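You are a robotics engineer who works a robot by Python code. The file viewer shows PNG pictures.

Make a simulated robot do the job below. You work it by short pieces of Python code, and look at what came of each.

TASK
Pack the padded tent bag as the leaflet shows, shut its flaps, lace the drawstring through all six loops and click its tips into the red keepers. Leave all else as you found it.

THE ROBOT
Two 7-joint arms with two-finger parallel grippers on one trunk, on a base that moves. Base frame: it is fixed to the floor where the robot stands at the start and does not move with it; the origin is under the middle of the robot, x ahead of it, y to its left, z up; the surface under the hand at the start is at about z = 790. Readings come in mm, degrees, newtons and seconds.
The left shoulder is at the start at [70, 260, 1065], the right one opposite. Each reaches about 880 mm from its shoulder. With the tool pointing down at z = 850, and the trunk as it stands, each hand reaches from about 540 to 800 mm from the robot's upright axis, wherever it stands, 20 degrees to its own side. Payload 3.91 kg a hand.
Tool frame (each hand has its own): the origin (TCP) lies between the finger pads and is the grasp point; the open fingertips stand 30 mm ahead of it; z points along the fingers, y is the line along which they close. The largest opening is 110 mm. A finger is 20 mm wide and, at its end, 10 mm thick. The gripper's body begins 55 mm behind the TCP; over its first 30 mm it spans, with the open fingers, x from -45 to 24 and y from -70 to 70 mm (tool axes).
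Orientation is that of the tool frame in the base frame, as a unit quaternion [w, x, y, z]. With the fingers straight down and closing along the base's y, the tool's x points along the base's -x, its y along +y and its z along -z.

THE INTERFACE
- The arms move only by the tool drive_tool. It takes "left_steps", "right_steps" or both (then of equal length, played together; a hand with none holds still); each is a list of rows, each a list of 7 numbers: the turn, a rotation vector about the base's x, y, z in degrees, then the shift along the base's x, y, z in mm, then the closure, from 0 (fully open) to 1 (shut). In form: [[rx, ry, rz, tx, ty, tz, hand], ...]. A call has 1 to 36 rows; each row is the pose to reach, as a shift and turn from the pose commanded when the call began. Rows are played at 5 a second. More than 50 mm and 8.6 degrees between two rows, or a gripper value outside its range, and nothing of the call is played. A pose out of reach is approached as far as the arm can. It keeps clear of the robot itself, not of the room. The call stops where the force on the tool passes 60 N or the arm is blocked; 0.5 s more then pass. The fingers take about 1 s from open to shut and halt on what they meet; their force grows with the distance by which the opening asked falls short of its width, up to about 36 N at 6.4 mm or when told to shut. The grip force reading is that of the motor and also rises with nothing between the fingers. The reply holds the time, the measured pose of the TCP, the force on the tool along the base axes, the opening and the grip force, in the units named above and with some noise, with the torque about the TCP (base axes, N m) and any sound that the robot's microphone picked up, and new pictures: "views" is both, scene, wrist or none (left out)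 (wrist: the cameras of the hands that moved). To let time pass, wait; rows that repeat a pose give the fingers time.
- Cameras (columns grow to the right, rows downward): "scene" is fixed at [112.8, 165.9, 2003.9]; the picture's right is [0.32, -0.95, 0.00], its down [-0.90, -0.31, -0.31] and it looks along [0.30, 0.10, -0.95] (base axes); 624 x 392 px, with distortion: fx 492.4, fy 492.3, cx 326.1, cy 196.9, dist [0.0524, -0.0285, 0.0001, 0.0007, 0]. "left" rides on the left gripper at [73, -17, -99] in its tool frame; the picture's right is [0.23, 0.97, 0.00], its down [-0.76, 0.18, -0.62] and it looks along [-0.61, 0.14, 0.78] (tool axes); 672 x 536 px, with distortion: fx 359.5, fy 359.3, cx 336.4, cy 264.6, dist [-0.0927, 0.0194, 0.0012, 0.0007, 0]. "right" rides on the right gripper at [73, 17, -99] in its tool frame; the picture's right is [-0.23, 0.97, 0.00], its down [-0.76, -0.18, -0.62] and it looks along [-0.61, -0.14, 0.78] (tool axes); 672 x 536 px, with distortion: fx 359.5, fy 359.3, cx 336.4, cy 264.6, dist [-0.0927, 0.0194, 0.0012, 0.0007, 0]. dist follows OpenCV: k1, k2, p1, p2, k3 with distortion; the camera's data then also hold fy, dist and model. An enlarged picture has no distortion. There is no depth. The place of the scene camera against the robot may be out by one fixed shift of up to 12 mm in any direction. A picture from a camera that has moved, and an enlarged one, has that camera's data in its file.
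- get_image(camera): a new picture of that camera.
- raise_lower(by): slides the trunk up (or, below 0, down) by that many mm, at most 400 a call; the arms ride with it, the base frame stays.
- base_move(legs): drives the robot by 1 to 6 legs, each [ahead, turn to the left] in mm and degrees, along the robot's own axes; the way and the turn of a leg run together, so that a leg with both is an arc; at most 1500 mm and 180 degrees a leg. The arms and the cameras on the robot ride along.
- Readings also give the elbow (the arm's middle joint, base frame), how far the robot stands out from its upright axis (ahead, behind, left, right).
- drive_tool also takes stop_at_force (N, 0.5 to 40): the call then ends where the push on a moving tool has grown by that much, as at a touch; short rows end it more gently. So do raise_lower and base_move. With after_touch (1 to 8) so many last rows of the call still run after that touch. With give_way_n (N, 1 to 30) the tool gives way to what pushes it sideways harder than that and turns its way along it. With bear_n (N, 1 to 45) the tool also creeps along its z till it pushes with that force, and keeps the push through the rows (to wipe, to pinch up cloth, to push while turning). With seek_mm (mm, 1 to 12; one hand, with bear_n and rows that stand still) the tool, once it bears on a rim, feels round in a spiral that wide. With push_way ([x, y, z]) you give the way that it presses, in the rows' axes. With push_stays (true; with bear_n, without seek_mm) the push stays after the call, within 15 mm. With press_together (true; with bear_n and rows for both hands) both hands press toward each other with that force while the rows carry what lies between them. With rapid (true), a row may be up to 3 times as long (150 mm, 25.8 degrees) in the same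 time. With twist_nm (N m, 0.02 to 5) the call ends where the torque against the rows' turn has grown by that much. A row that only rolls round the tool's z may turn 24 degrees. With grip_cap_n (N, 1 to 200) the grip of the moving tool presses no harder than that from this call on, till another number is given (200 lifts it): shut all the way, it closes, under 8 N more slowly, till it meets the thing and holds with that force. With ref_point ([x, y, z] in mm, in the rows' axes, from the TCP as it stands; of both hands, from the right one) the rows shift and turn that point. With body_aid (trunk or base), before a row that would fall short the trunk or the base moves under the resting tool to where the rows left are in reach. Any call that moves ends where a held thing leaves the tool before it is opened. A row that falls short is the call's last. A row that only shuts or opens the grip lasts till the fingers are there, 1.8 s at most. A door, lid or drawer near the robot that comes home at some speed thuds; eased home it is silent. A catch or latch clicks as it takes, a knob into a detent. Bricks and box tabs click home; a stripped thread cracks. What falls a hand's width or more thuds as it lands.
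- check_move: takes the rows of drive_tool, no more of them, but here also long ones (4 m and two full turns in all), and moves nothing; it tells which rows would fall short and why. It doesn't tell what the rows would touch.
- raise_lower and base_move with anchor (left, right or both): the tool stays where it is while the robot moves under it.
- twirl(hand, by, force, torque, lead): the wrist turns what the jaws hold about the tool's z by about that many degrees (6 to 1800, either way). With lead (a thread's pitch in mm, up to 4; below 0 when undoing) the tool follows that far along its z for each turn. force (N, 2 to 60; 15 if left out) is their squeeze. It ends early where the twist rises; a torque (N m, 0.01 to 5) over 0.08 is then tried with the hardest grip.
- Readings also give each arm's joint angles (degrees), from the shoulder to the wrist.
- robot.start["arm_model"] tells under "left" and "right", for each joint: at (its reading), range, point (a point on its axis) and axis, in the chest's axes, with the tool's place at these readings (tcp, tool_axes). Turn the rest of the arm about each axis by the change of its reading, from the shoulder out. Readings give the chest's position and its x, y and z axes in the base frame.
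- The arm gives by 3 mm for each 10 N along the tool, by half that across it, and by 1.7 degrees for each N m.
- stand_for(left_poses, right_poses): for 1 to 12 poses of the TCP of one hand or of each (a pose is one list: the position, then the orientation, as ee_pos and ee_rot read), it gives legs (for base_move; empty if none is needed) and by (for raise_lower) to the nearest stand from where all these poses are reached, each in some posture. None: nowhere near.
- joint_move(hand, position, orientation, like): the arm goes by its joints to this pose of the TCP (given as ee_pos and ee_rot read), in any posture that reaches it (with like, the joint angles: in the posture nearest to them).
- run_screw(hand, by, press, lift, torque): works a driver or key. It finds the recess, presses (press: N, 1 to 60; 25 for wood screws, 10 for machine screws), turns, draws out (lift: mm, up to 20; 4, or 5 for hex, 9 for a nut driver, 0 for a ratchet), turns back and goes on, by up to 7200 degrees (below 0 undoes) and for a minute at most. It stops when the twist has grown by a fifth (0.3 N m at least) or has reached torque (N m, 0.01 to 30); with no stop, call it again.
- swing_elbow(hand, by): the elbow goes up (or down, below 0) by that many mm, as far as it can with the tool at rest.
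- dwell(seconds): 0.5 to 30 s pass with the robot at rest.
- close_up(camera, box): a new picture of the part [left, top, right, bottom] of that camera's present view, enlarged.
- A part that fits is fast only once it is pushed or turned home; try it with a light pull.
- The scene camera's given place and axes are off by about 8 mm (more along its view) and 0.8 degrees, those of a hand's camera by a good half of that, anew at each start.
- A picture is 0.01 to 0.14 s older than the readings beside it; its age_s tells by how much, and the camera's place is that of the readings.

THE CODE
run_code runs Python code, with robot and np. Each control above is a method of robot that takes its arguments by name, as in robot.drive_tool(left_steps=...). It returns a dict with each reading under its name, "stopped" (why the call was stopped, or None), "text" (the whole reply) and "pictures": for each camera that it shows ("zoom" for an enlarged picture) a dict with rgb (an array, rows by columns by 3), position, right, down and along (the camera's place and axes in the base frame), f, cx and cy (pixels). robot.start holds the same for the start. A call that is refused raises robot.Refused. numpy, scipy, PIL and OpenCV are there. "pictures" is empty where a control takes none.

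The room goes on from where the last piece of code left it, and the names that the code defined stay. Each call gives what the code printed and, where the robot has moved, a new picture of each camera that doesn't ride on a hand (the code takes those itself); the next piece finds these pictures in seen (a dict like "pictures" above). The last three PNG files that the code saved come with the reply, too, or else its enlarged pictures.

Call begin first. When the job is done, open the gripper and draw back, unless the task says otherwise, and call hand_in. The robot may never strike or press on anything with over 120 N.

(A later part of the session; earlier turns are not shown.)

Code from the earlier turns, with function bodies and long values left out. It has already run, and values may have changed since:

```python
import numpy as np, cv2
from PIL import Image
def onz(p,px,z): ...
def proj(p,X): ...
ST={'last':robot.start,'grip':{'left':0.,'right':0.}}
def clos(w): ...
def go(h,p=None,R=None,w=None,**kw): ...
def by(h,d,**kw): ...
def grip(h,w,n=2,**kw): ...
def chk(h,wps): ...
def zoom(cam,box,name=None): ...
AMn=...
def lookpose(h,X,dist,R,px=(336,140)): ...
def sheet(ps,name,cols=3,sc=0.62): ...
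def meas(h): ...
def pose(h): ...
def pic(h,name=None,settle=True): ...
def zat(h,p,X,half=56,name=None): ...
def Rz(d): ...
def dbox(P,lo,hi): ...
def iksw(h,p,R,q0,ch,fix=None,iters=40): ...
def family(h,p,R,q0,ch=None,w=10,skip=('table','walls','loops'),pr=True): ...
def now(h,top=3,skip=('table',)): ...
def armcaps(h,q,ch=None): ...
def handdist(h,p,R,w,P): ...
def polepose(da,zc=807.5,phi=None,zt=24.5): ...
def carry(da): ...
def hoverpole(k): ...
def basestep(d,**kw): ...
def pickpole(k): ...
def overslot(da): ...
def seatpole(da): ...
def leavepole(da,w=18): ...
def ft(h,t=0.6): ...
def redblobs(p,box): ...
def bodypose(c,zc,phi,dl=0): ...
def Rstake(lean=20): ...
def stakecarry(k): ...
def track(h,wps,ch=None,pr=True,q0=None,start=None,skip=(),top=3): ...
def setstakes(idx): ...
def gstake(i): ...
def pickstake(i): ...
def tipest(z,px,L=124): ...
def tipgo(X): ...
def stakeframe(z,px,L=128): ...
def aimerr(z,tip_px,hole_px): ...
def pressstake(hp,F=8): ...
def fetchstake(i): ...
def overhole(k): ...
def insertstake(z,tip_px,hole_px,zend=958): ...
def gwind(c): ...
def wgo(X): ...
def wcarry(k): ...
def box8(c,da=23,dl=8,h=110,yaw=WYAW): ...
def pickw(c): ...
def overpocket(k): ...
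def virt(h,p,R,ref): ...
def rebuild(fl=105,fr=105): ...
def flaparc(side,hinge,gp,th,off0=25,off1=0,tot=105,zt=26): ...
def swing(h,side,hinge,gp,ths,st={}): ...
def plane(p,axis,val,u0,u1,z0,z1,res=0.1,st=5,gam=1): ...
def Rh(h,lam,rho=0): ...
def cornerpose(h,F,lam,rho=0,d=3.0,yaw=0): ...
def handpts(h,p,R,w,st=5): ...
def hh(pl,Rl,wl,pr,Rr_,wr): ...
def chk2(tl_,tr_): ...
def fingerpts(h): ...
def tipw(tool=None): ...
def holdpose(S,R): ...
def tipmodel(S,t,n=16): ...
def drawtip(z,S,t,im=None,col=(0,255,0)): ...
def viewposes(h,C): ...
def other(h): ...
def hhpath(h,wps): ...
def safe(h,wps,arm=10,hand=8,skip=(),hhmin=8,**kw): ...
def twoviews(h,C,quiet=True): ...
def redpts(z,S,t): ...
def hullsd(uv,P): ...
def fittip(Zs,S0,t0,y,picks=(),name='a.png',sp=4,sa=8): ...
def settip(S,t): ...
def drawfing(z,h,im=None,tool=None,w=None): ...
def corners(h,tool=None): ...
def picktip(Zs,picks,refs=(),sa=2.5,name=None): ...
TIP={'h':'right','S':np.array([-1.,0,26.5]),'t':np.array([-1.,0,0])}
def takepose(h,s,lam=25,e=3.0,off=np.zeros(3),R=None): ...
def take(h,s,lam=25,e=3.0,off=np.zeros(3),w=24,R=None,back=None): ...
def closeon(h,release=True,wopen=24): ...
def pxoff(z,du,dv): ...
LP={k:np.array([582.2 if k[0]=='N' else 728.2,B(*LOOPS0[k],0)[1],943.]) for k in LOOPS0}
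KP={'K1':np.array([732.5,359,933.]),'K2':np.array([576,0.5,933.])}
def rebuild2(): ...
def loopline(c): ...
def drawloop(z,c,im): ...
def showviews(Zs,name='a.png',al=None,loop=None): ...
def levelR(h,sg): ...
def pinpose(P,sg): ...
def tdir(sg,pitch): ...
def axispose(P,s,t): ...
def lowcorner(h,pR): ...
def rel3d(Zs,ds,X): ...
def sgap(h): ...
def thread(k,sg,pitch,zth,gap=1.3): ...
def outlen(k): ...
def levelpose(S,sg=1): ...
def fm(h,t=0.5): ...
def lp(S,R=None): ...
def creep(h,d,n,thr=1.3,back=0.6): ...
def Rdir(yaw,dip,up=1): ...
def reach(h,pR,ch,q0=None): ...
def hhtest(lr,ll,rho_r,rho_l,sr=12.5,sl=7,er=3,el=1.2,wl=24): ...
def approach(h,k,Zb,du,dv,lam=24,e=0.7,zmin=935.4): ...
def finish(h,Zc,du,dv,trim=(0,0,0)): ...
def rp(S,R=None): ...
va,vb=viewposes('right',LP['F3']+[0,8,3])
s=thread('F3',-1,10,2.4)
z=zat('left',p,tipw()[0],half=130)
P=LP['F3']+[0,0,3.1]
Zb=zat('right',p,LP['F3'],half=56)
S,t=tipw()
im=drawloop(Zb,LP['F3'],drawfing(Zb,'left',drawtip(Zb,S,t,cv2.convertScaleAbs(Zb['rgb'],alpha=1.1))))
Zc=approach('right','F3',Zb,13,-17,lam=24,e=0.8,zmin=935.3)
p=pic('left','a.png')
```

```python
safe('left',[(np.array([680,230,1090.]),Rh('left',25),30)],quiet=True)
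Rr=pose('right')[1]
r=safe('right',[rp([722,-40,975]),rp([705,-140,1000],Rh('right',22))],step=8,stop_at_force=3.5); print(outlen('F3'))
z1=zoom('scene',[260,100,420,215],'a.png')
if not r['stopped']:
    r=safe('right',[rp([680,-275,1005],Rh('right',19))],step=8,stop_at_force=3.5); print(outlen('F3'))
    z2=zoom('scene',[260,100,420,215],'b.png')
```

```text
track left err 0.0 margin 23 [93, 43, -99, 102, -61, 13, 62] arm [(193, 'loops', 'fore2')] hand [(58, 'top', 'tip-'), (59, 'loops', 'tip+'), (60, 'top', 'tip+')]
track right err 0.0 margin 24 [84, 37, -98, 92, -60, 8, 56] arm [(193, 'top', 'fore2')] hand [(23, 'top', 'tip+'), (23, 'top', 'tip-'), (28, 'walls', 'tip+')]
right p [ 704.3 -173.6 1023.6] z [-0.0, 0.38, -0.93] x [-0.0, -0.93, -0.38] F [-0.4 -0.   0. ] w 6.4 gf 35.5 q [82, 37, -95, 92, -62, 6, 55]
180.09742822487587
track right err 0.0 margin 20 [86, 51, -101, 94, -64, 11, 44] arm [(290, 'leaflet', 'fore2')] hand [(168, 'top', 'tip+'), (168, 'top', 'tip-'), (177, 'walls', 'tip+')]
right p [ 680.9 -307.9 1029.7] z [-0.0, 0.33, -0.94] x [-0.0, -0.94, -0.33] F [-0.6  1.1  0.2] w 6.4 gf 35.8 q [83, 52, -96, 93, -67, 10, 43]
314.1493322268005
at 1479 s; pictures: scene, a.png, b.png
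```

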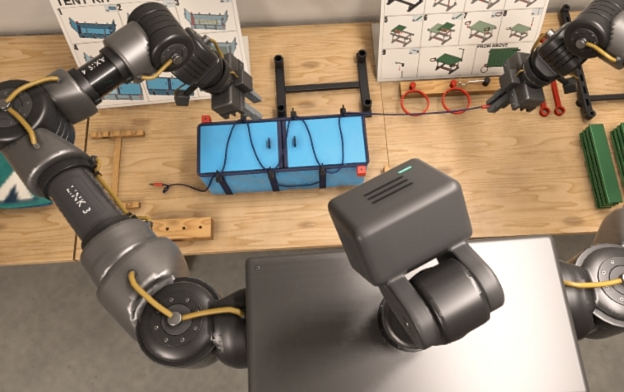

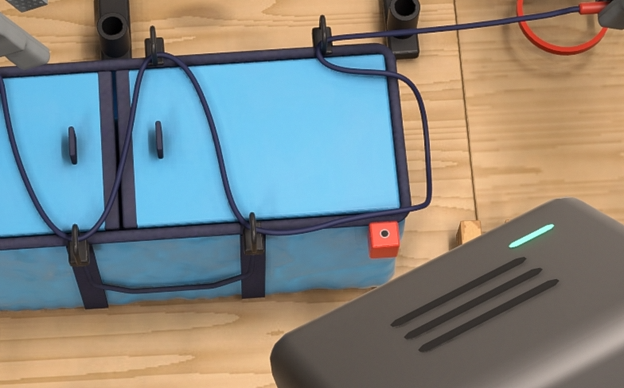

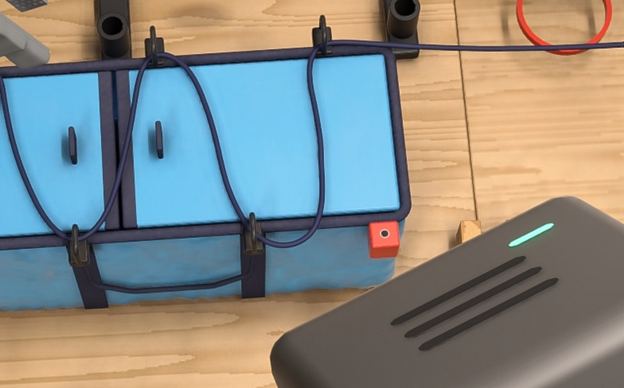

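```python
r=safe('right',[rp([675,-312,1003],Rh('right',18))],step=5,stop_at_force=3); print(outlen('F3'))
z2=zoom('scene',[180,95,390,215],'a.png')
safe('left',[(np.array([680,330,1120.]),Rh('left',25),30)],quiet=True)
z=zoom('scene',[60,0,260,115],'b.png')
import os; print([f for f in os.listdir('.') if f.endswith('.png')])
```

```text
track right err 0.0 margin 19 [86, 55, -101, 92, -65, 11, 39] arm [(314, 'leaflet', 'fore2')] hand [(207, 'table', 'tip+'), (207, 'table', 'tip-'), (231, 'table', 'fin+')]
right p [ 674.2 -342.8 1028.2] z [0.0, 0.31, -0.95] x [0.0, -0.95, -0.31] F [-0.6  0.3 -0.1] w 6.4 gf 36.3 q [84, 55, -97, 92, -67, 10, 38]
350.09071486156466
track left err 0.0 margin 20 [97, 52, -102, 97, -64, 21, 48] arm [(271, 'loops', 'fore2')] hand [(112, 'loops', 'tip+'), (121, 'tabs', 'tip-'), (123, 'loops', 'tip-')]
['a.png', 'c.png', 'left.png', 'b.png', 'right.png']
at 1483 s; pictures: scene, a.png, b.png
```

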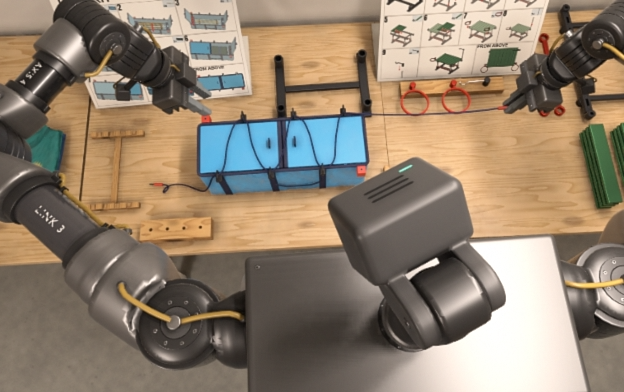

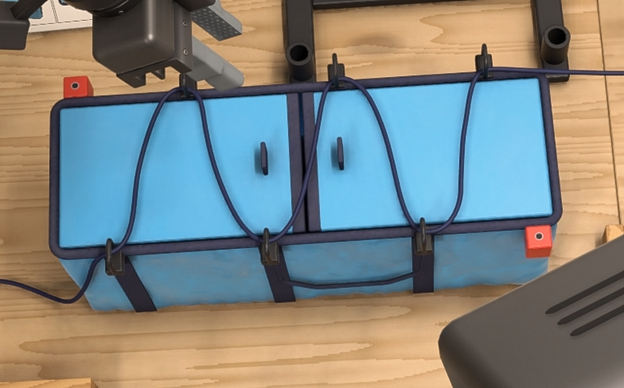

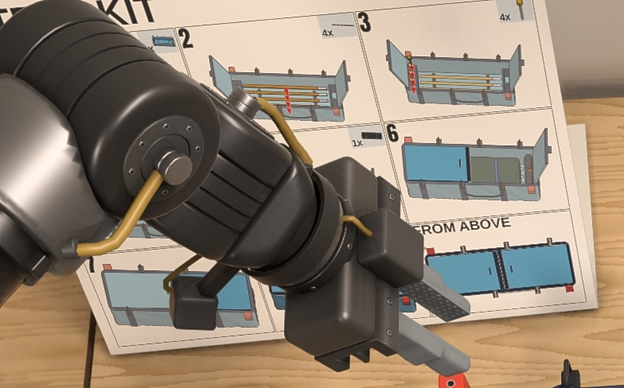

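```python
r=safe('right',[rp([674,-324,1003],Rh('right',18))],step=4,stop_at_force=3,quiet=True); print(outlen('F3'))
q0=np.array([74,41,-115,84,-53,-9,44.])
st=(np.array([690,-150,822.]),Rh('right',0),clos(6))
print(AMn['right']['rng'])
for up in (1,-1):
  for yaw in (110,90,70,55):
    R=Rdir(yaw,0,up); p=KP['K2']+[0,0,25]-R@np.array([0,0,26])
    print(up,yaw,end=' '); track('right',[(np.array([650,-130,1000.]),R,6),(p+[0,0,30],R,6),(p,R,6)])
```

```text
track right err 0.0 margin 19 [86, 56, -100, 91, -65, 12, 37] arm [(317, 'leaflet', 'fore2')] hand [(208, 'table', 'tip+'), (208, 'table', 'tip-'), (231, 'table', 'fin+')]
362.06751313298867
[[ -66.  170.]
 [ -23.  147.]
 [-147.  147.]
 [   2.  144.]
 [ -84.   84.]
 [-115.  115.]
 [-172.  172.]]
1 110 track right err 37.9 margin 0 [39, 18, -53, 55, -79, 44, 172] arm [(119, 'table', 'fore2')] hand [(14, 'top', 'fin+'), (14, 'top', 'fin-'), (14, 'top', 'tip+')]
1 90 track right err 0.0 margin 21 [45, 36, -99, 88, 10, 38, -134] arm [(119, 'table', 'fore2')] hand [(14, 'top', 'fin+'), (14, 'top', 'tip+'), (15, 'keepers', 'tip+')]
1 70 track right err 0.0 margin 21 [34, 39, -94, 99, 22, 17, -140] arm [(119, 'table', 'fore2')] hand [(14, 'top', 'fin+'), (14, 'top', 'tip+'), (15, 'keepers', 'tip+')]
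1 55 track right err 0.0 margin 21 [27, 36, -94, 104, 35, 5, -147] arm [(112, 'winders', 'fore2')] hand [(14, 'top', 'tip+'), (15, 'keepers', 'tip+'), (15, 'keepers', 'tip-')]
-1 110 track right err 0.0 margin 21 [46, 27, -80, 69, -41, 57, 19] arm [(119, 'table', 'fore2')] hand [(14, 'top', 'fin+'), (14, 'top', 'fin-'), (14, 'top', 'tip-')]
-1 90 track right err 0.0 margin 22 [28, 33, -62, 87, -28, 36, 26] arm [(119, 'table', 'fore2')] hand [(14, 'top', 'fin-'), (14, 'top', 'tip-'), (15, 'keepers', 'tip+')]
-1 70 track right err 0.0 margin 23 [15, 35, -60, 99, -7, 19, 28] arm [(119, 'table', 'fore2')] hand [(14, 'top', 'fin-'), (14, 'top', 'tip-'), (15, 'keepers', 'tip+')]
-1 55 track right err 0.0 margin 24 [8, 33, -62, 105, 9, 8, 23] arm [(112, 'winders', 'fore2')] hand [(14, 'top', 'tip-'), (15, 'keepers', 'tip+'), (15, 'keepers', 'tip-')]
at 1484 s; pictures: scene
```

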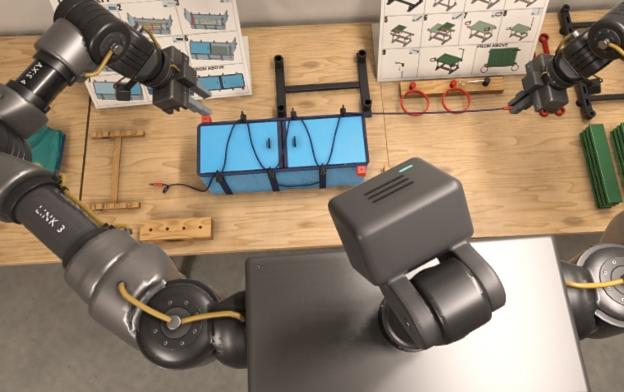

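```python
R=Rh('right',10)
w1=rp([685,-250,900],R); w2=rp([685,-205,825],R); w3=rp([685,-205,794.5],R)
print(w3[0],lowcorner('right',w3))
safe('right',[w1,w2],step=15,stop_at_force=4,quiet=True)
r=go('right',*w3,step=3,stop_at_force=2.5)
z1=zoom('scene',[350,90,490,195],'a.png')
grip('right',10.5,n=8); grip('right',30,n=5); by('right',(0,-5,50),step=15,quiet=True)
z2=zoom('scene',[350,90,490,195],'b.png'); p=pic('right','c.png')
```

```text
[ 685.  -232.9  823.7] 792.4050977028371
track right err 0.0 margin 19 [64, 33, -95, 74, -59, -8, 38] arm [(202, 'table', 'fore2')] hand [(35, 'table', 'tip+'), (35, 'table', 'tip-'), (58, 'table', 'fin+')]
right p [ 685.5 -232.7  822.7] z [-0.0, 0.17, -0.98] x [0.0, -0.98, -0.17] F [0.1 0.3 0.3] w 6.4 gf 35.6 q [65, 30, -103, 70, -52, -4, 39]
right w 10.2 gf 0.1 F [-0.5  0.5 -0.2]
right w 29.5 gf 0.1 F [ 0.5 -0.8 -0.5]
at 1501 s; pictures: scene, a.png, b.png, c.png
```

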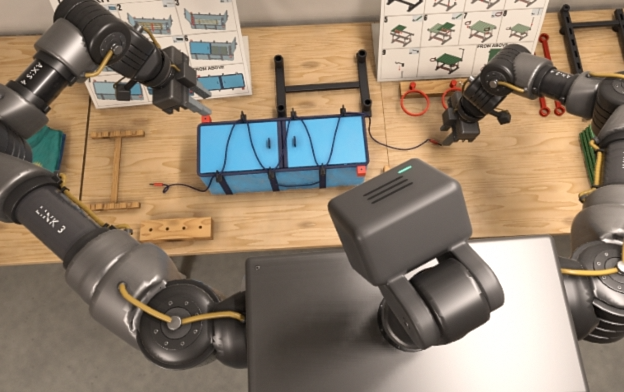

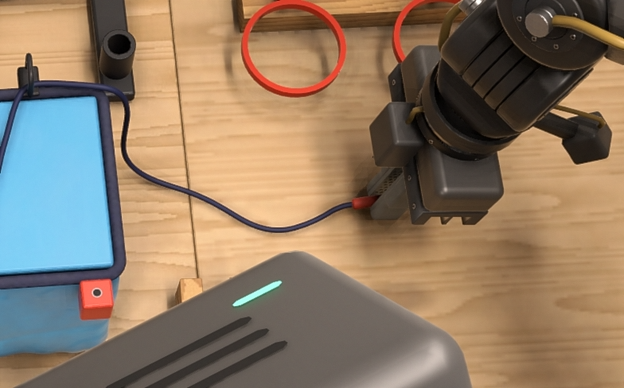

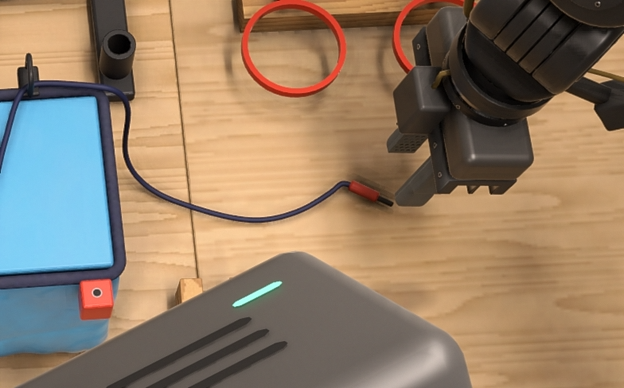

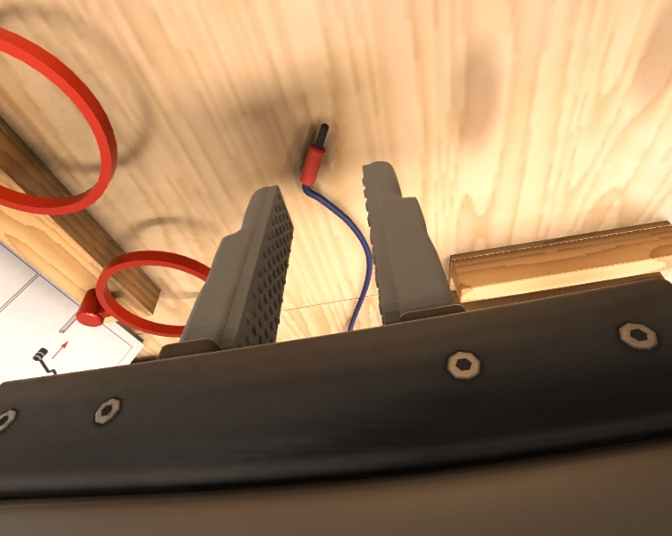

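```python
p1=p
Pr=onz(p1,(307,184),794.2); Pp=onz(p1,(325,124),794.2); print(Pr,Pp,np.linalg.norm(Pp-Pr))
tB=(Pp-Pr)*[1,1,0]; tB/=np.linalg.norm(tB); hd=np.degrees(np.arctan2(tB[1],tB[0])); print(hd)
Z1=zat('right',p1,Pr+tB*16,half=40)
Rp=Rz(hd+90)@Rh('right',0)
C=Pr+tB*10.5
safe('right',[(C+[0,0,50],Rp,30)],step=15)
p2=pic('right'); Z2=zat('right',p2,Pr+tB*16,half=70)
sheet([drawtip(Z1,Pr,tB,Z1['rgb'].copy()),drawtip(Z2,Pr,tB,Z2['rgb'].copy())],'a.png',cols=2,sc=1)
```

```text
[ 699.8 -206.2  794.2] [ 682.2 -236.4  794.2] 34.96958899002519
-120.1038426223396
track right err 0.0 margin 19 [65, 24, -97, 68, -65, -14, 73] arm [(169, 'top', 'fore2')] hand [(25, 'table', 'tip+'), (25, 'table', 'tip-'), (50, 'table', 'fin+')]
right p [ 694.4 -216.8  844.3] z [0.0, -0.0, -1.0] x [-0.5, -0.87, -0.0] F [ 0.1 -0.  -0.4] w 29.5 gf 0.1 q [66, 25, -99, 69, -64, -14, 74]
at 1503 s; pictures: scene, a.png
```

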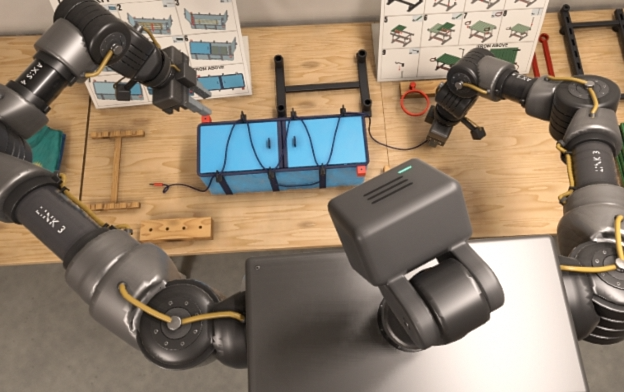

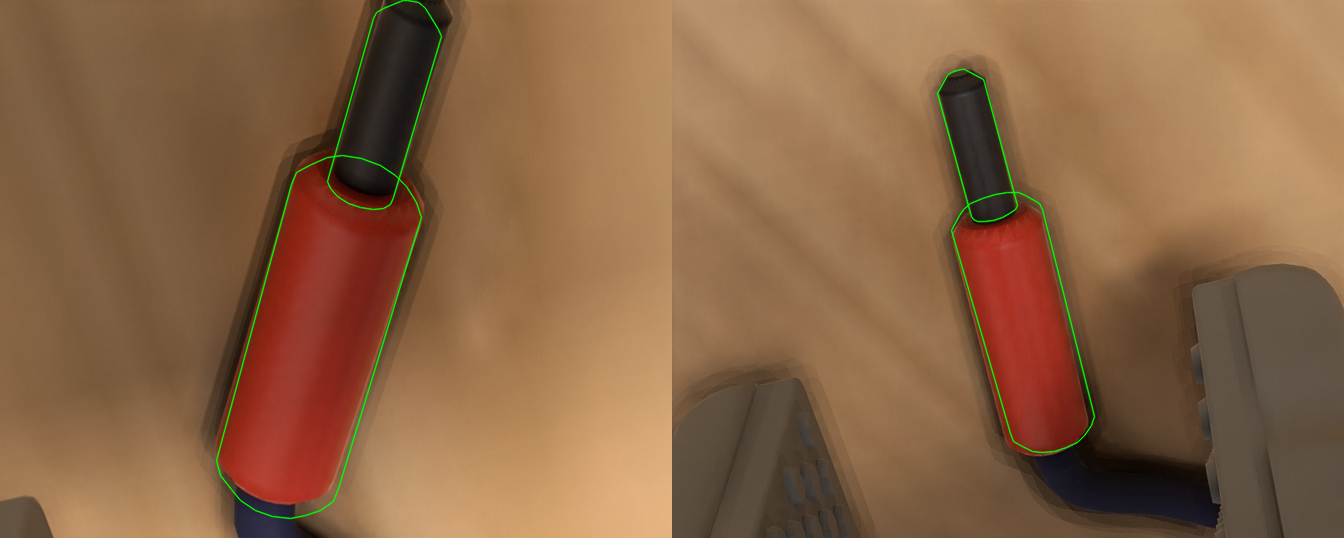

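```python
def tablepick(h,Pr,tB,Rp,sc=9.7):
    C=Pr+tB*sc; C[2]=790
    go(h,C+[0,0,36],Rp,20,step=8,quiet=True,stop_at_force=4)
    r=go(h,C+[0,0,27],Rp,step=1.5,stop_at_force=2.5,quiet=True); print(fm(h),meas(h)[0]-C)
    p,R=pose(h); go(h,np.r_[C[:2],p[2]+0.2],Rp,quiet=True)
    p2=pic(h); Z=zat(h,p2,Pr+tB*16,half=80); im=drawfing(Z,h,drawtip(Z,Pr,tB,cv2.convertScaleAbs(Z['rgb'],alpha=1.3)))
    r=grip(h,0,n=5); p,R=pose(h); St=R.T@(Pr-p); tt=R.T@tB; St[1]=0; tt[1]=0; TIP.update(h=h,S=St,t=tt/np.linalg.norm(tt),off=0); print(TIP)
    by(h,(0,0,25),step=5,stop_at_force=4)
    p2=pic(h); S,t=tipw(); Z=zat(h,p2,S+t*20,half=80); im2=drawfing(Z,h,drawtip(Z,S,t,cv2.convertScaleAbs(Z['rgb'],alpha=1.3)))
    sheet([im,im2],'a.png',cols=2,sc=1)
Pr2=Pr-tB*0.4
tablepick('right',Pr2,tB,Rp)
```

```text
>> stopped in row 6 (right hand): the force on the tool changed by as much as was asked; the commanded pose now lies on the row's line, as far along as the tool got
STOPPED stopped in row 6 (right hand): the force on the tool changed by as much as was asked; the commanded pose now lies on the row's line, as far along as the tool got
[0.3 0.3 0.4] [ 1.1  0.8 30. ]
right w 6.6 gf 35.6 F [ 0.  -0.7 -0.3]
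{'h': 'right', 'S': array([-10.2,   0. ,  26. ]), 't': array([1., 0., 0.]), 'off': 0}
right p [ 694.5 -216.4  845.6] z [0.0, 0.0, -1.0] x [-0.5, -0.87, 0.0] F [ 0.1 -0.4  0.5] w 6.6 gf 35.6 q [66, 25, -98, 69, -65, -14, 74]
at 1511 s; pictures: scene, a.png
```

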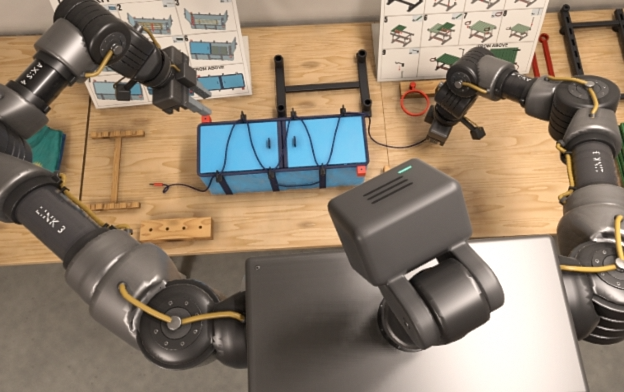

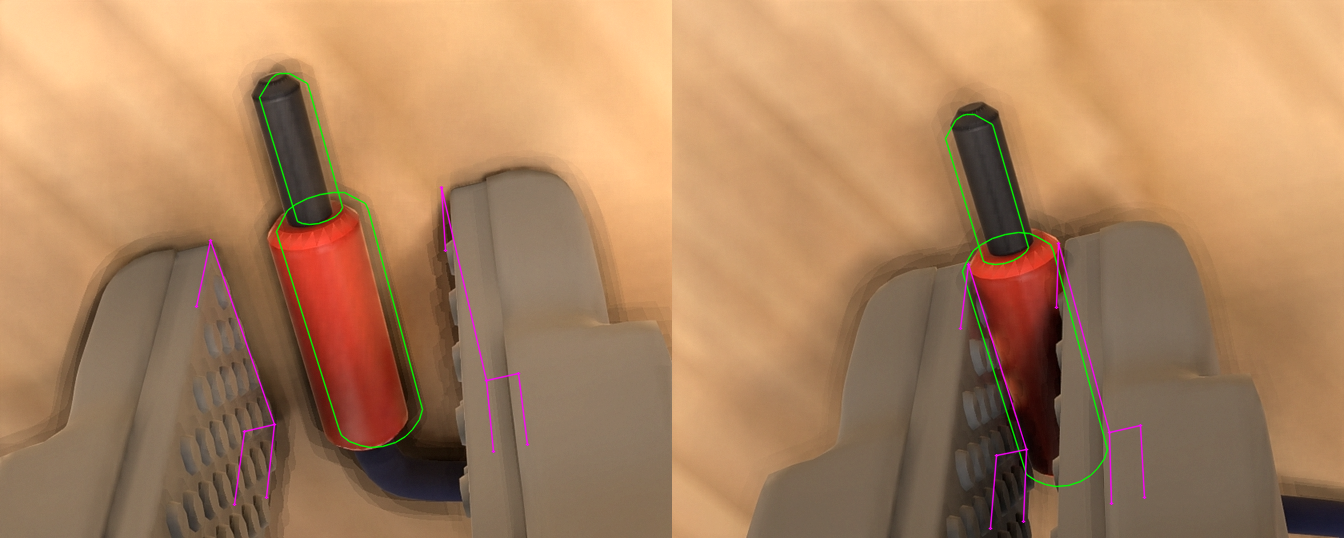

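```python
RK=Rdir(72,0,-1)
def pinpose(X,R): return np.array(X,float)-R@(TIP['S']+TIP['t']*33.5),R
w=[(np.array([680,-200,980.]),Rp,None),(np.array([640,-160,1030.]),Rz(-22)@Rh('right',45),None),(np.array([600,-110,1030.]),RK,None),pinpose(KP['K2']+[0,0,45],RK)]
track('right',w); r=chk('right',w)
```

```text
track right err 0.0 margin 16 [19, 39, -63, 107, -6, 14, 33] arm [(160, 'top', 'fore2')] hand [(49, 'table', 'tip+'), (49, 'table', 'tip-'), (57, 'top', 'fin-')]
every row is in reach
at 1511 s; pictures: scene
```

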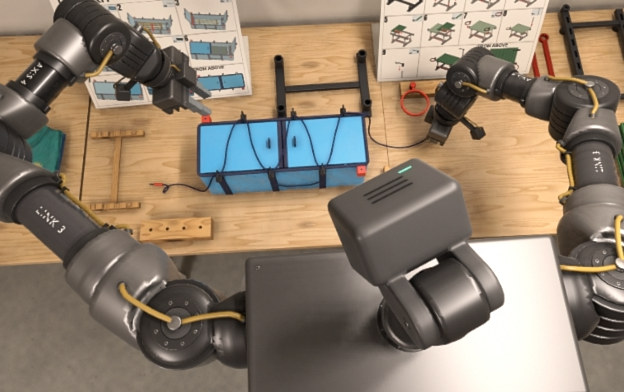

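```python
r=safe('right',w,step=20,stop_at_force=5); print(now('right') if 'now' in globals() else '')
z2=zoom('scene',[300,95,440,205],'b.png'); p=pic('right','c.png')
```

```text
track right err 0.0 margin 16 [19, 39, -63, 107, -6, 14, 33] arm [(160, 'top', 'fore2')] hand [(49, 'table', 'tip+'), (49, 'table', 'tip-'), (57, 'top', 'fin-')]
right p [ 567.2  -24.1 1000.5] z [0.31, 0.95, -0.0] x [0.0, -0.0, -1.0] F [ 1.3 -0.6 -0.3] w 6.6 gf 35.8 q [31, 42, -83, 107, 10, 14, 39]
  clear [(56, 'top', 'fin-'), (57, 'top', 'tip-'), (57, 'keepers', 'fin+')]
None
at 1527 s; pictures: scene, b.png, c.png
```

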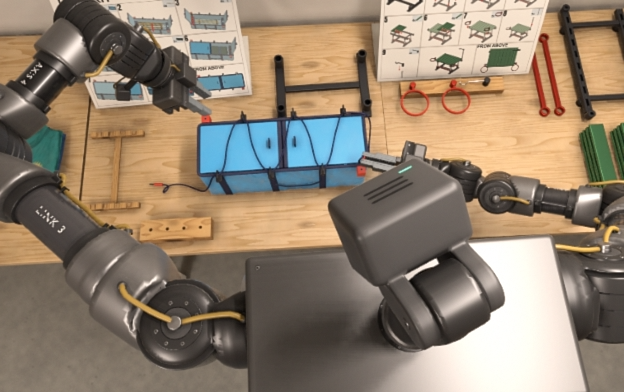

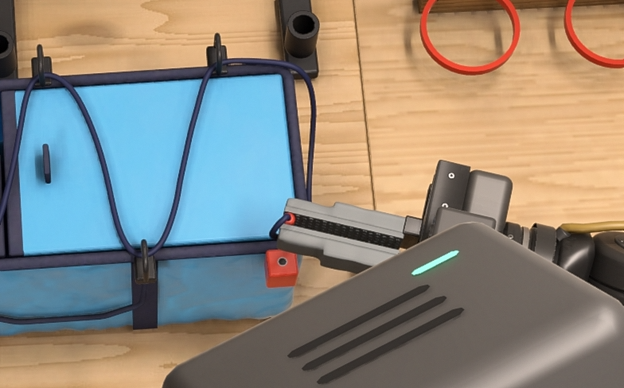

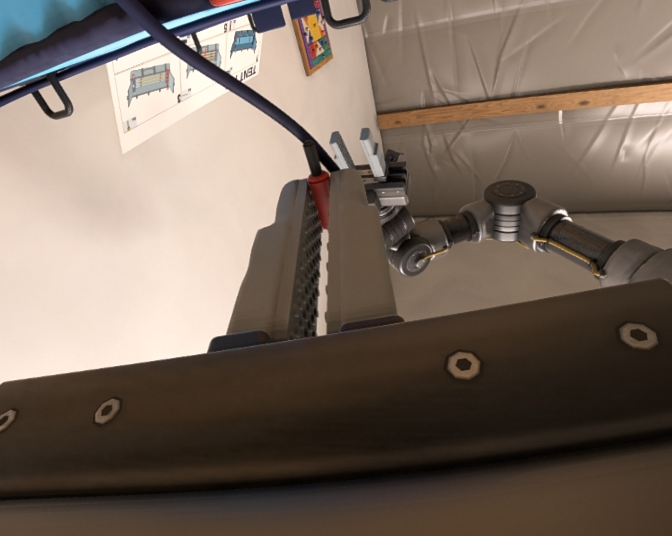

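```python
C=KP['K2']+[0,0,25]
Ra=Rz(22)@Rh('left',32); pa=lookpose('left',C,225,Ra,(486,150))
safe('left',[(np.array([620,200,1100.]),Rh('left',28),10),(pa,Ra,10)],quiet=True)
p=pic('left','b.png'); Za=zat('left',p,C+[0,0,15],half=130); Image.fromarray(drawtip(Za,*tipw(),cv2.convertScaleAbs(Za['rgb'],alpha=1.5))).save('a.png')
```

```text
track left err 0.0 margin 9 [84, 9, -106, 134, -59, -41, 135] arm [(232, 'loops', 'fore2')] hand [(86, 'loops', 'tip+'), (91, 'loops', 'tip-'), (104, 'keepers', 'tip+')]
at 1530 s; pictures: scene, b.png, a.png
```

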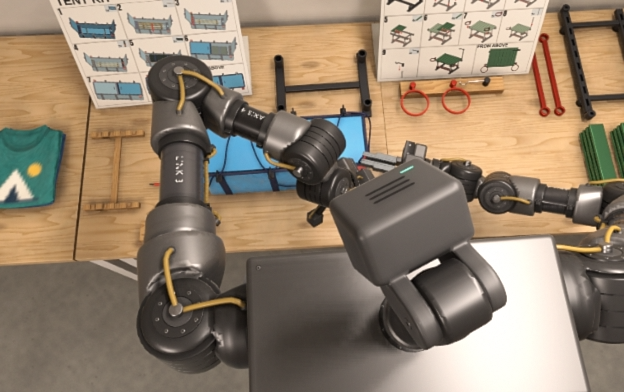

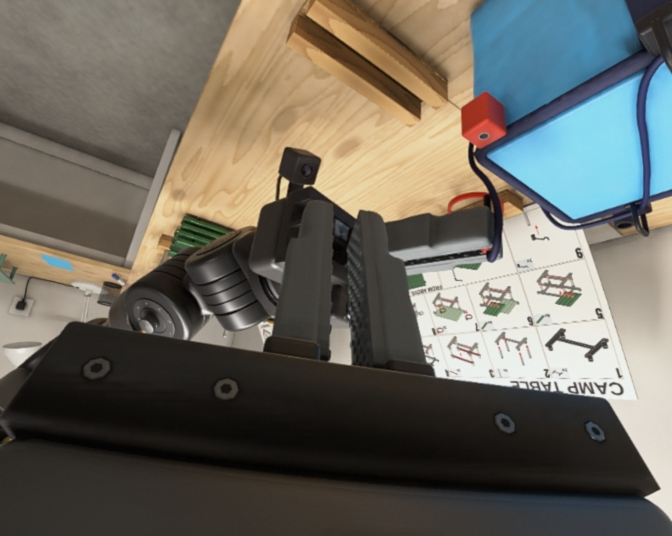

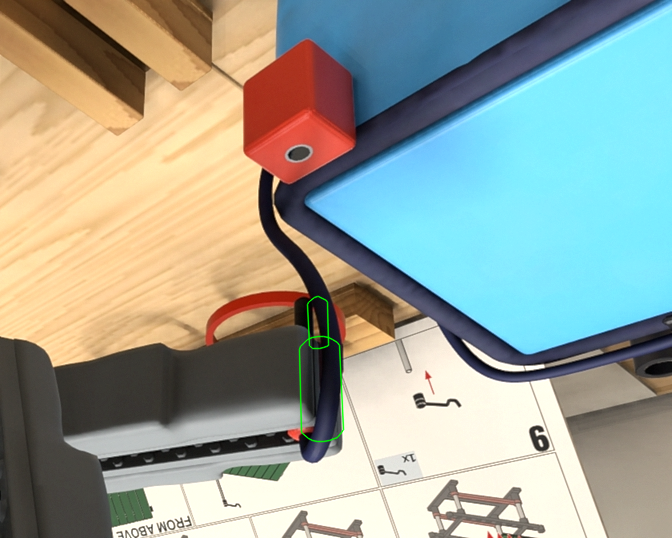

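```python
safe('left',[(np.array([620,260,1110.]),Rh('left',25),10)],quiet=True)
w=[pinpose([600,10,1060],RK),pinpose([635,40,1200],RK)]
r=chk('right',w)
r=safe('right',w,step=15,stop_at_force=4); print(outlen('F3'))
z1=zoom('scene',[280,70,440,195],'a.png')
w=[pinpose([645,70,1120],RK),pinpose([630,65,1050],RK),pinpose([600,40,1000],RK),pinpose([582,12,975],RK)]
r=safe('right',w,step=12,stop_at_force=4)
z2=zoom('scene',[300,95,420,195],'b.png')
```

```text
track left err 0.0 margin 8 [93, 52, -97, 116, -62, 11, 65] arm [(234, 'loops', 'fore2')] hand [(87, 'loops', 'tip+'), (95, 'loops', 'tip-'), (106, 'keepers', 'tip+')]
every row is in reach
track right err 0.0 margin 19 [46, 37, -58, 125, -17, -11, 63] arm [(163, 'top', 'fore2')] hand [(77, 'top', 'fin-'), (78, 'keepers', 'fin+'), (78, 'keepers', 'fin-')]
right p [ 627.9   14.8 1223.8] z [0.31, 0.95, -0.0] x [0.0, -0.0, -1.0] F [ 0.  -0.4  0. ] w 6.6 gf 36.2 q [57, 41, -76, 125, -3, -10, 65]
305.59670220445116
track right err 0.0 margin 22 [21, 37, -64, 106, -6, 14, 33] arm [(128, 'top', 'fore2')] hand [(37, 'top', 'cam'), (43, 'keepers', 'cam'), (47, 'walls', 'cam')]
right p [574.  -13.6 999. ] z [0.31, 0.95, -0.0] x [0.0, -0.0, -1.0] F [ 0.5 -0.1 -0.3] w 6.6 gf 36.2 q [33, 40, -85, 106, 11, 13, 39]
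at 1554 s; pictures: scene, a.png, b.png
```

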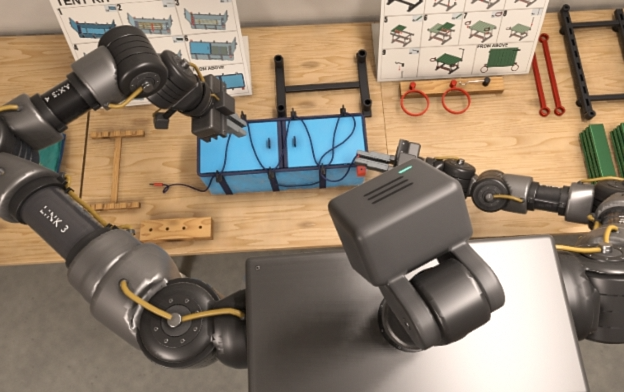

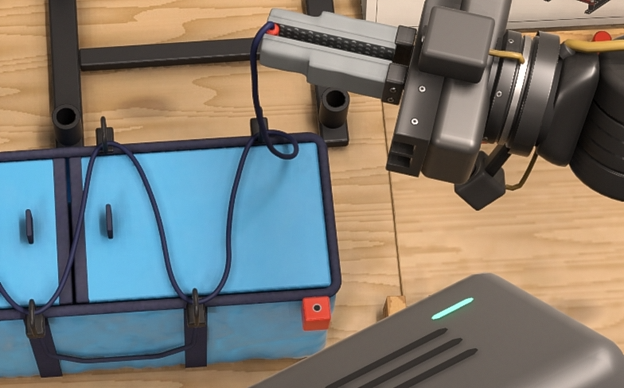

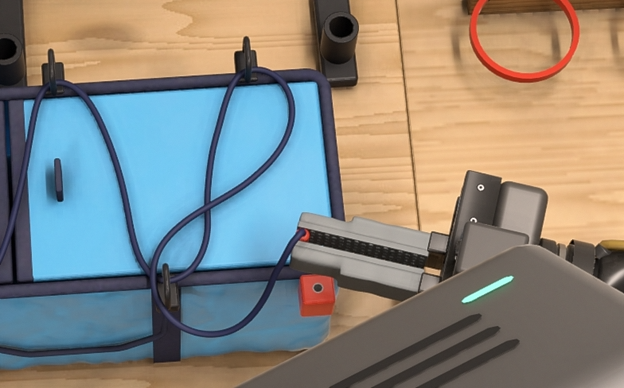

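```python
w=[pinpose([600,40,1060],RK),pinpose([630,45,1130],RK),pinpose([645,30,1205],RK)]
r=safe('right',w,step=15,stop_at_force=4); print(outlen('F3'))
z1=zoom('scene',[280,70,440,195],'a.png')
w=[pinpose([660,25,1120],RK),pinpose([660,15,1040],RK),pinpose([645,5,1000],RK)]
r=safe('right',w,step=12,stop_at_force=4)
z2=zoom('scene',[300,95,420,195],'b.png')
```

```text
track right err 0.0 margin 20 [45, 38, -55, 124, -19, -8, 64] arm [(148, 'top', 'fore2')] hand [(67, 'top', 'cam'), (73, 'keepers', 'cam'), (75, 'top', 'body')]
right p [ 635.9    4.8 1228.5] z [0.31, 0.95, 0.0] x [0.0, 0.0, -1.0] F [ 0.1  0.2 -0.1] w 6.6 gf 36.4 q [57, 42, -74, 124, -4, -8, 66]
307.428684139493
track right err 0.0 margin 23 [30, 37, -64, 100, -7, 16, 40] arm [(151, 'top', 'fore2')] hand [(68, 'top', 'cam'), (76, 'top', 'body'), (77, 'walls', 'cam')]
right p [ 635.2  -21.5 1023. ] z [0.31, 0.95, 0.0] x [0.0, 0.0, -1.0] F [-0.2  0.1  0.2] w 6.6 gf 35.3 q [39, 39, -82, 100, 7, 16, 46]
at 1574 s; pictures: scene, a.png, b.png
```

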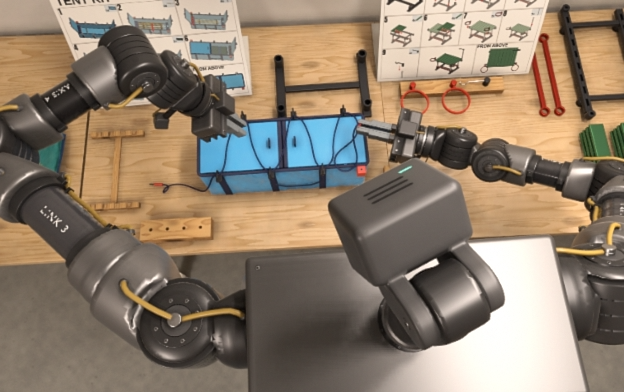

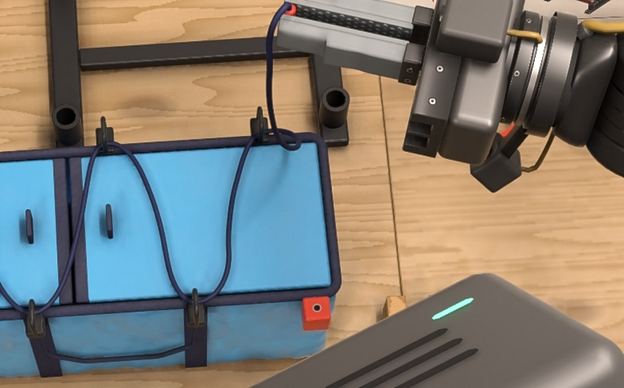

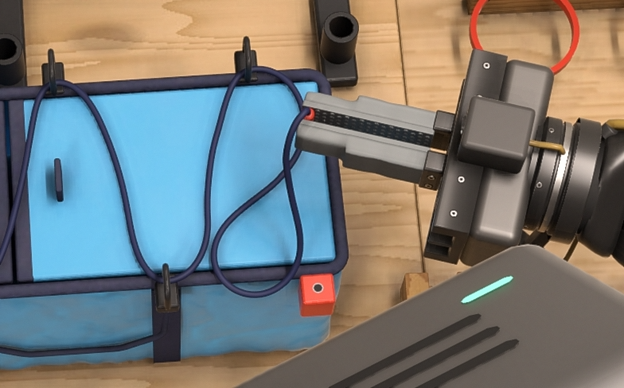

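```python
w=[pinpose([600,0,990],RK),pinpose(KP['K2']+[0,0,30],RK),pinpose(KP['K2']+[0,0,12],RK)]
r=safe('right',w,step=10,stop_at_force=3)
z2=zoom('scene',[300,95,420,195],'b.png')
def kviews(h,C,yaws=(25,-20),lam=32,dist=215,half=50):
    sg=1 if h=='left' else -1; Zs=[]
    for y in yaws:
        Ra=Rz(sg*y)@Rh(h,lam); pa=lookpose(h,C,dist,Ra,(336+sg*150*np.sign(y),150))
        safe(h,[(pa,Ra,10)],quiet=True); p=pic(h); Zs.append(zat(h,p,C,half=half))
    return Zs
def drawhole(z,K,im):
    th=np.linspace(0,2*np.pi,25); P=K+2.5*np.c_[np.cos(th),np.sin(th),0*th]
    cv2.polylines(im,[np.round(proj(z,P)).astype(np.int32)],True,(255,255,0),1); return im
def showk(Zs,k,name='a.png'):
    S,t=tipw(); sheet([drawhole(z,KP[k],drawtip(z,S,t,cv2.convertScaleAbs(z['rgb'],alpha=1.5 if z['hand']=='left' else 1.1))) for z in Zs],name,cols=2,sc=1)
    for z in Zs: print('hole',proj(z,KP[k]),'pin end',proj(z,S+t*33.5),'sleeve front',proj(z,S+t*22))
Zs=kviews('left',KP['K2']+[0,0,12]); showk(Zs,'K2')
```

```text
track right err 0.0 margin 38 [23, 39, -71, 101, 1, 18, 34] arm [(130, 'table', 'fore2')] hand [(24, 'top', 'fin-'), (25, 'keepers', 'tip+'), (25, 'keepers', 'tip-')]
right p [567.8 -24.6 968. ] z [0.31, 0.95, -0.0] x [-0.01, -0.0, -1.0] F [ 0.  -0.4  0.3] w 6.6 gf 36.1 q [31, 40, -86, 101, 13, 18, 39]
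track left err 0.0 margin 11 [81, 8, -105, 131, -60, -43, 135] arm [(214, 'loops', 'fore2')] hand [(74, 'loops', 'tip+'), (81, 'loops', 'tip-'), (86, 'keepers', 'tip+')]
hand-hand (11.2, 'tip-')
track left err 0.0 margin 17 [79, 16, -96, 82, -57, 13, 46] arm [(169, 'loops', 'fore2')] hand [(45, 'loops', 'tip+'), (47, 'top', 'tip+'), (47, 'top', 'tip-')]
hole [[326.6 156.8]] pin end [[327.2 271.4]] sleeve front [[330.1 387.2]]
hole [[382.4 161.2]] pin end [[346.  275.9]] sleeve front [[309.9 390.7]]
at 1584 s; pictures: scene, b.png, a.png
```

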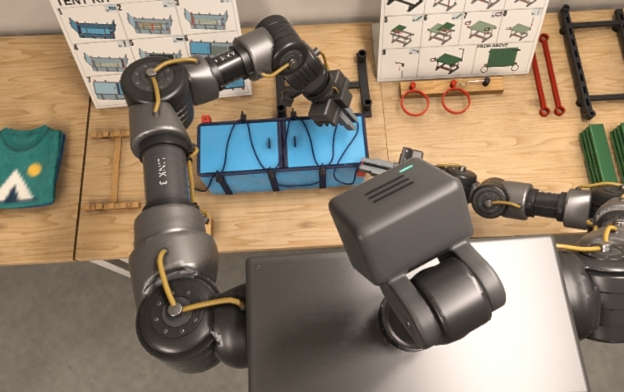

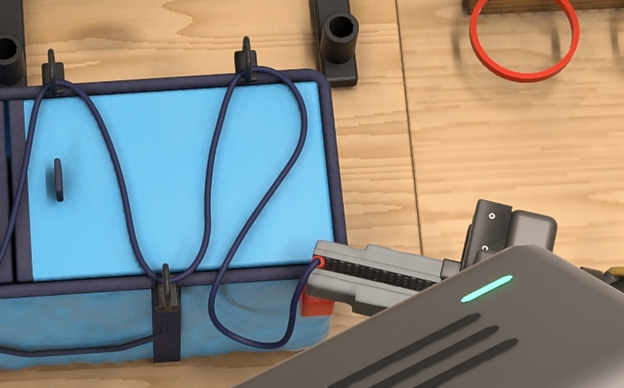

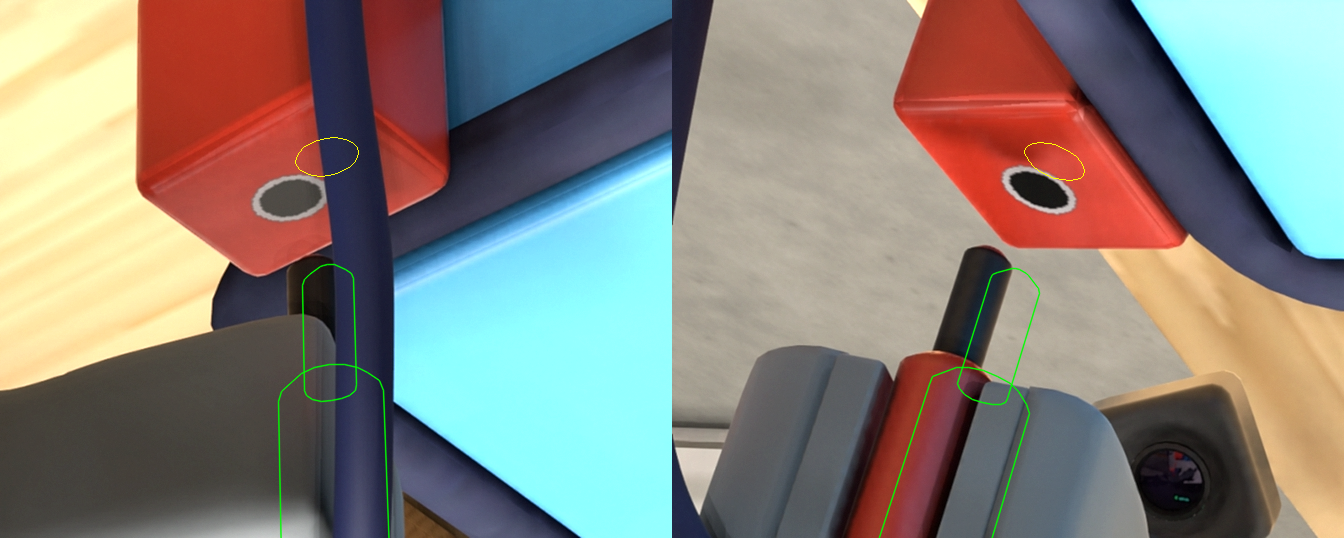

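```python
d=rel3d(Zs,[(-22.6,49),(14.6,51)],KP['K2']); print(KP['K2']+d)
dh=rel3d(Zs,[(-37.6,41),(-15.4,29)],KP['K2']); print('hole in left frame',KP['K2']+dh)
KP['K2']=KP['K2']+d
r=go('right',*pinpose(KP['K2']+[0,0,3],RK),step=2,stop_at_force=2.5)
p=pic('left'); Z2=zat('left',p,KP['K2']+[0,0,5],half=36)
Zs=kviews('left',KP['K2']+[0,0,5],yaws=(12,),half=36)+[Z2]; showk(Zs,'K2')
```

```text
rel [ 0.8 -2.7  3.2] resid px [-0.1  0.2 -0.1 -0.2]
[576.8  -2.2 936.2]
rel [-1.6 -2.1  2.7] resid px [  5.  -12.1   3.1  13.1]
hole in left frame [574.4  -1.6 935.7]
right p [569.9 -25.2 962.1] z [0.31, 0.95, -0.0] x [-0.01, -0.0, -1.0] F [ 0.4 -0.9 -0.6] w 6.6 gf 36.8 q [31, 39, -86, 99, 13, 19, 39]
hand-hand (17.2, 'tip-')
track left err 0.0 margin 14 [74, 17, -98, 130, -58, -35, 110] arm [(174, 'loops', 'fore2')] hand [(49, 'top', 'tip+'), (49, 'top', 'tip-'), (54, 'keepers', 'tip-')]
hole [[327.9 203.8]] pin end [[339.1 239.4]] sleeve front [[343.9 398.6]]
hole [[359.3 206.1]] pin end [[347.5 238.5]] sleeve front [[299.2 394.7]]
at 1587 s; pictures: scene, a.png
```

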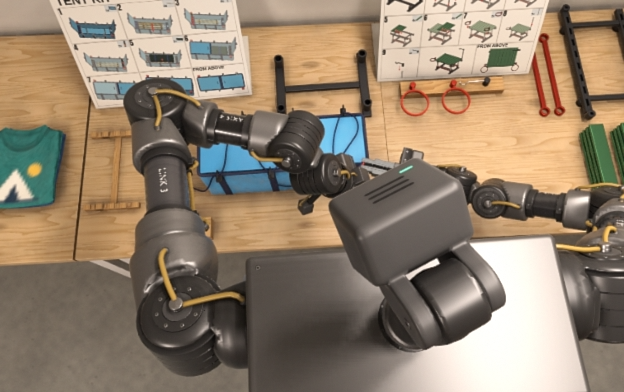

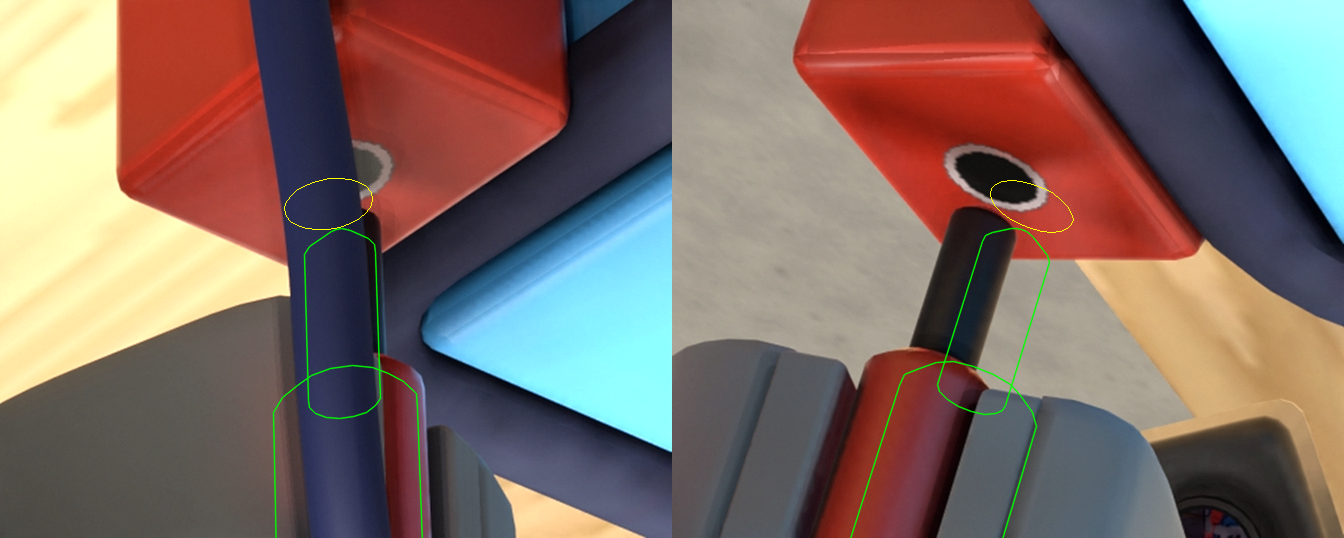

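```python
Zs=kviews('left',KP['K2']+[0,0,5],yaws=(-20,),half=45)
r=go('right',*pinpose(KP['K2']+[0,0,-6],RK),step=1.5,stop_at_force=4); print(r['text'][-600:])
S,t=tipw(meas('right')); print('pin end',S+t*33.5-KP['K2'],fm('right'))
p=pic('left'); Z2=zat('left',p,KP['K2']+[0,0,5],half=45); showk([Z2],'K2')
```

```text
hand-hand (15.1, 'tip-')
track left err 0.0 margin 19 [79, 15, -96, 81, -56, 13, 46] arm [(166, 'loops', 'fore2')] hand [(43, 'loops', 'tip+'), (43, 'top', 'tip+'), (43, 'top', 'tip-')]
right p [567.8 -26.1 953.9] z [0.31, 0.95, 0.0] x [0.0, 0.0, -1.0] F [ 0.1 -0.2  2.5] w 6.6 gf 36.4 q [30, 39, -86, 98, 13, 21, 38]
ight_ee_pos: [534.9, 192.2, 953.9]
right_ee_rot: [0.482, -0.518, 0.48, 0.519]
right_ft_force: [0.2, -0.1, 2.5]
right_moment: [0.04, -0.01, 0.01]
right_width: 6.6
right_grip_force: 36.4
right_joint angles: [29.9, 38.9, -85.9, 97.9, 13.4, 20.6, 37.9]
right_elbow: [528.1, -274.3, 1097.3]
right joints allow a turn about the tool's z of: [150.0, -230.0]
trunk travel left (down, up): [-874.0, 66.0]
robot x, y, heading: [135.4, 73.3, 22.9]
stands out: [610.0, 284.0, 399.0, 544.0]
chest position: [135.0, 74.0, 1363.9]
chest axes: [[0.921, 0.3895, 0.0001], [-0.3895, 0.921, 0.0001], [0.0, -0.0001, 1.0]]
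pin end [-0.9  0.8 -5.5] [-0.   0.2  3. ]
hole [[357.6 220.9]] pin end [[372.3 156.6]] sleeve front [[333.7 280.1]]
at 1592 s; pictures: scene, a.png
```

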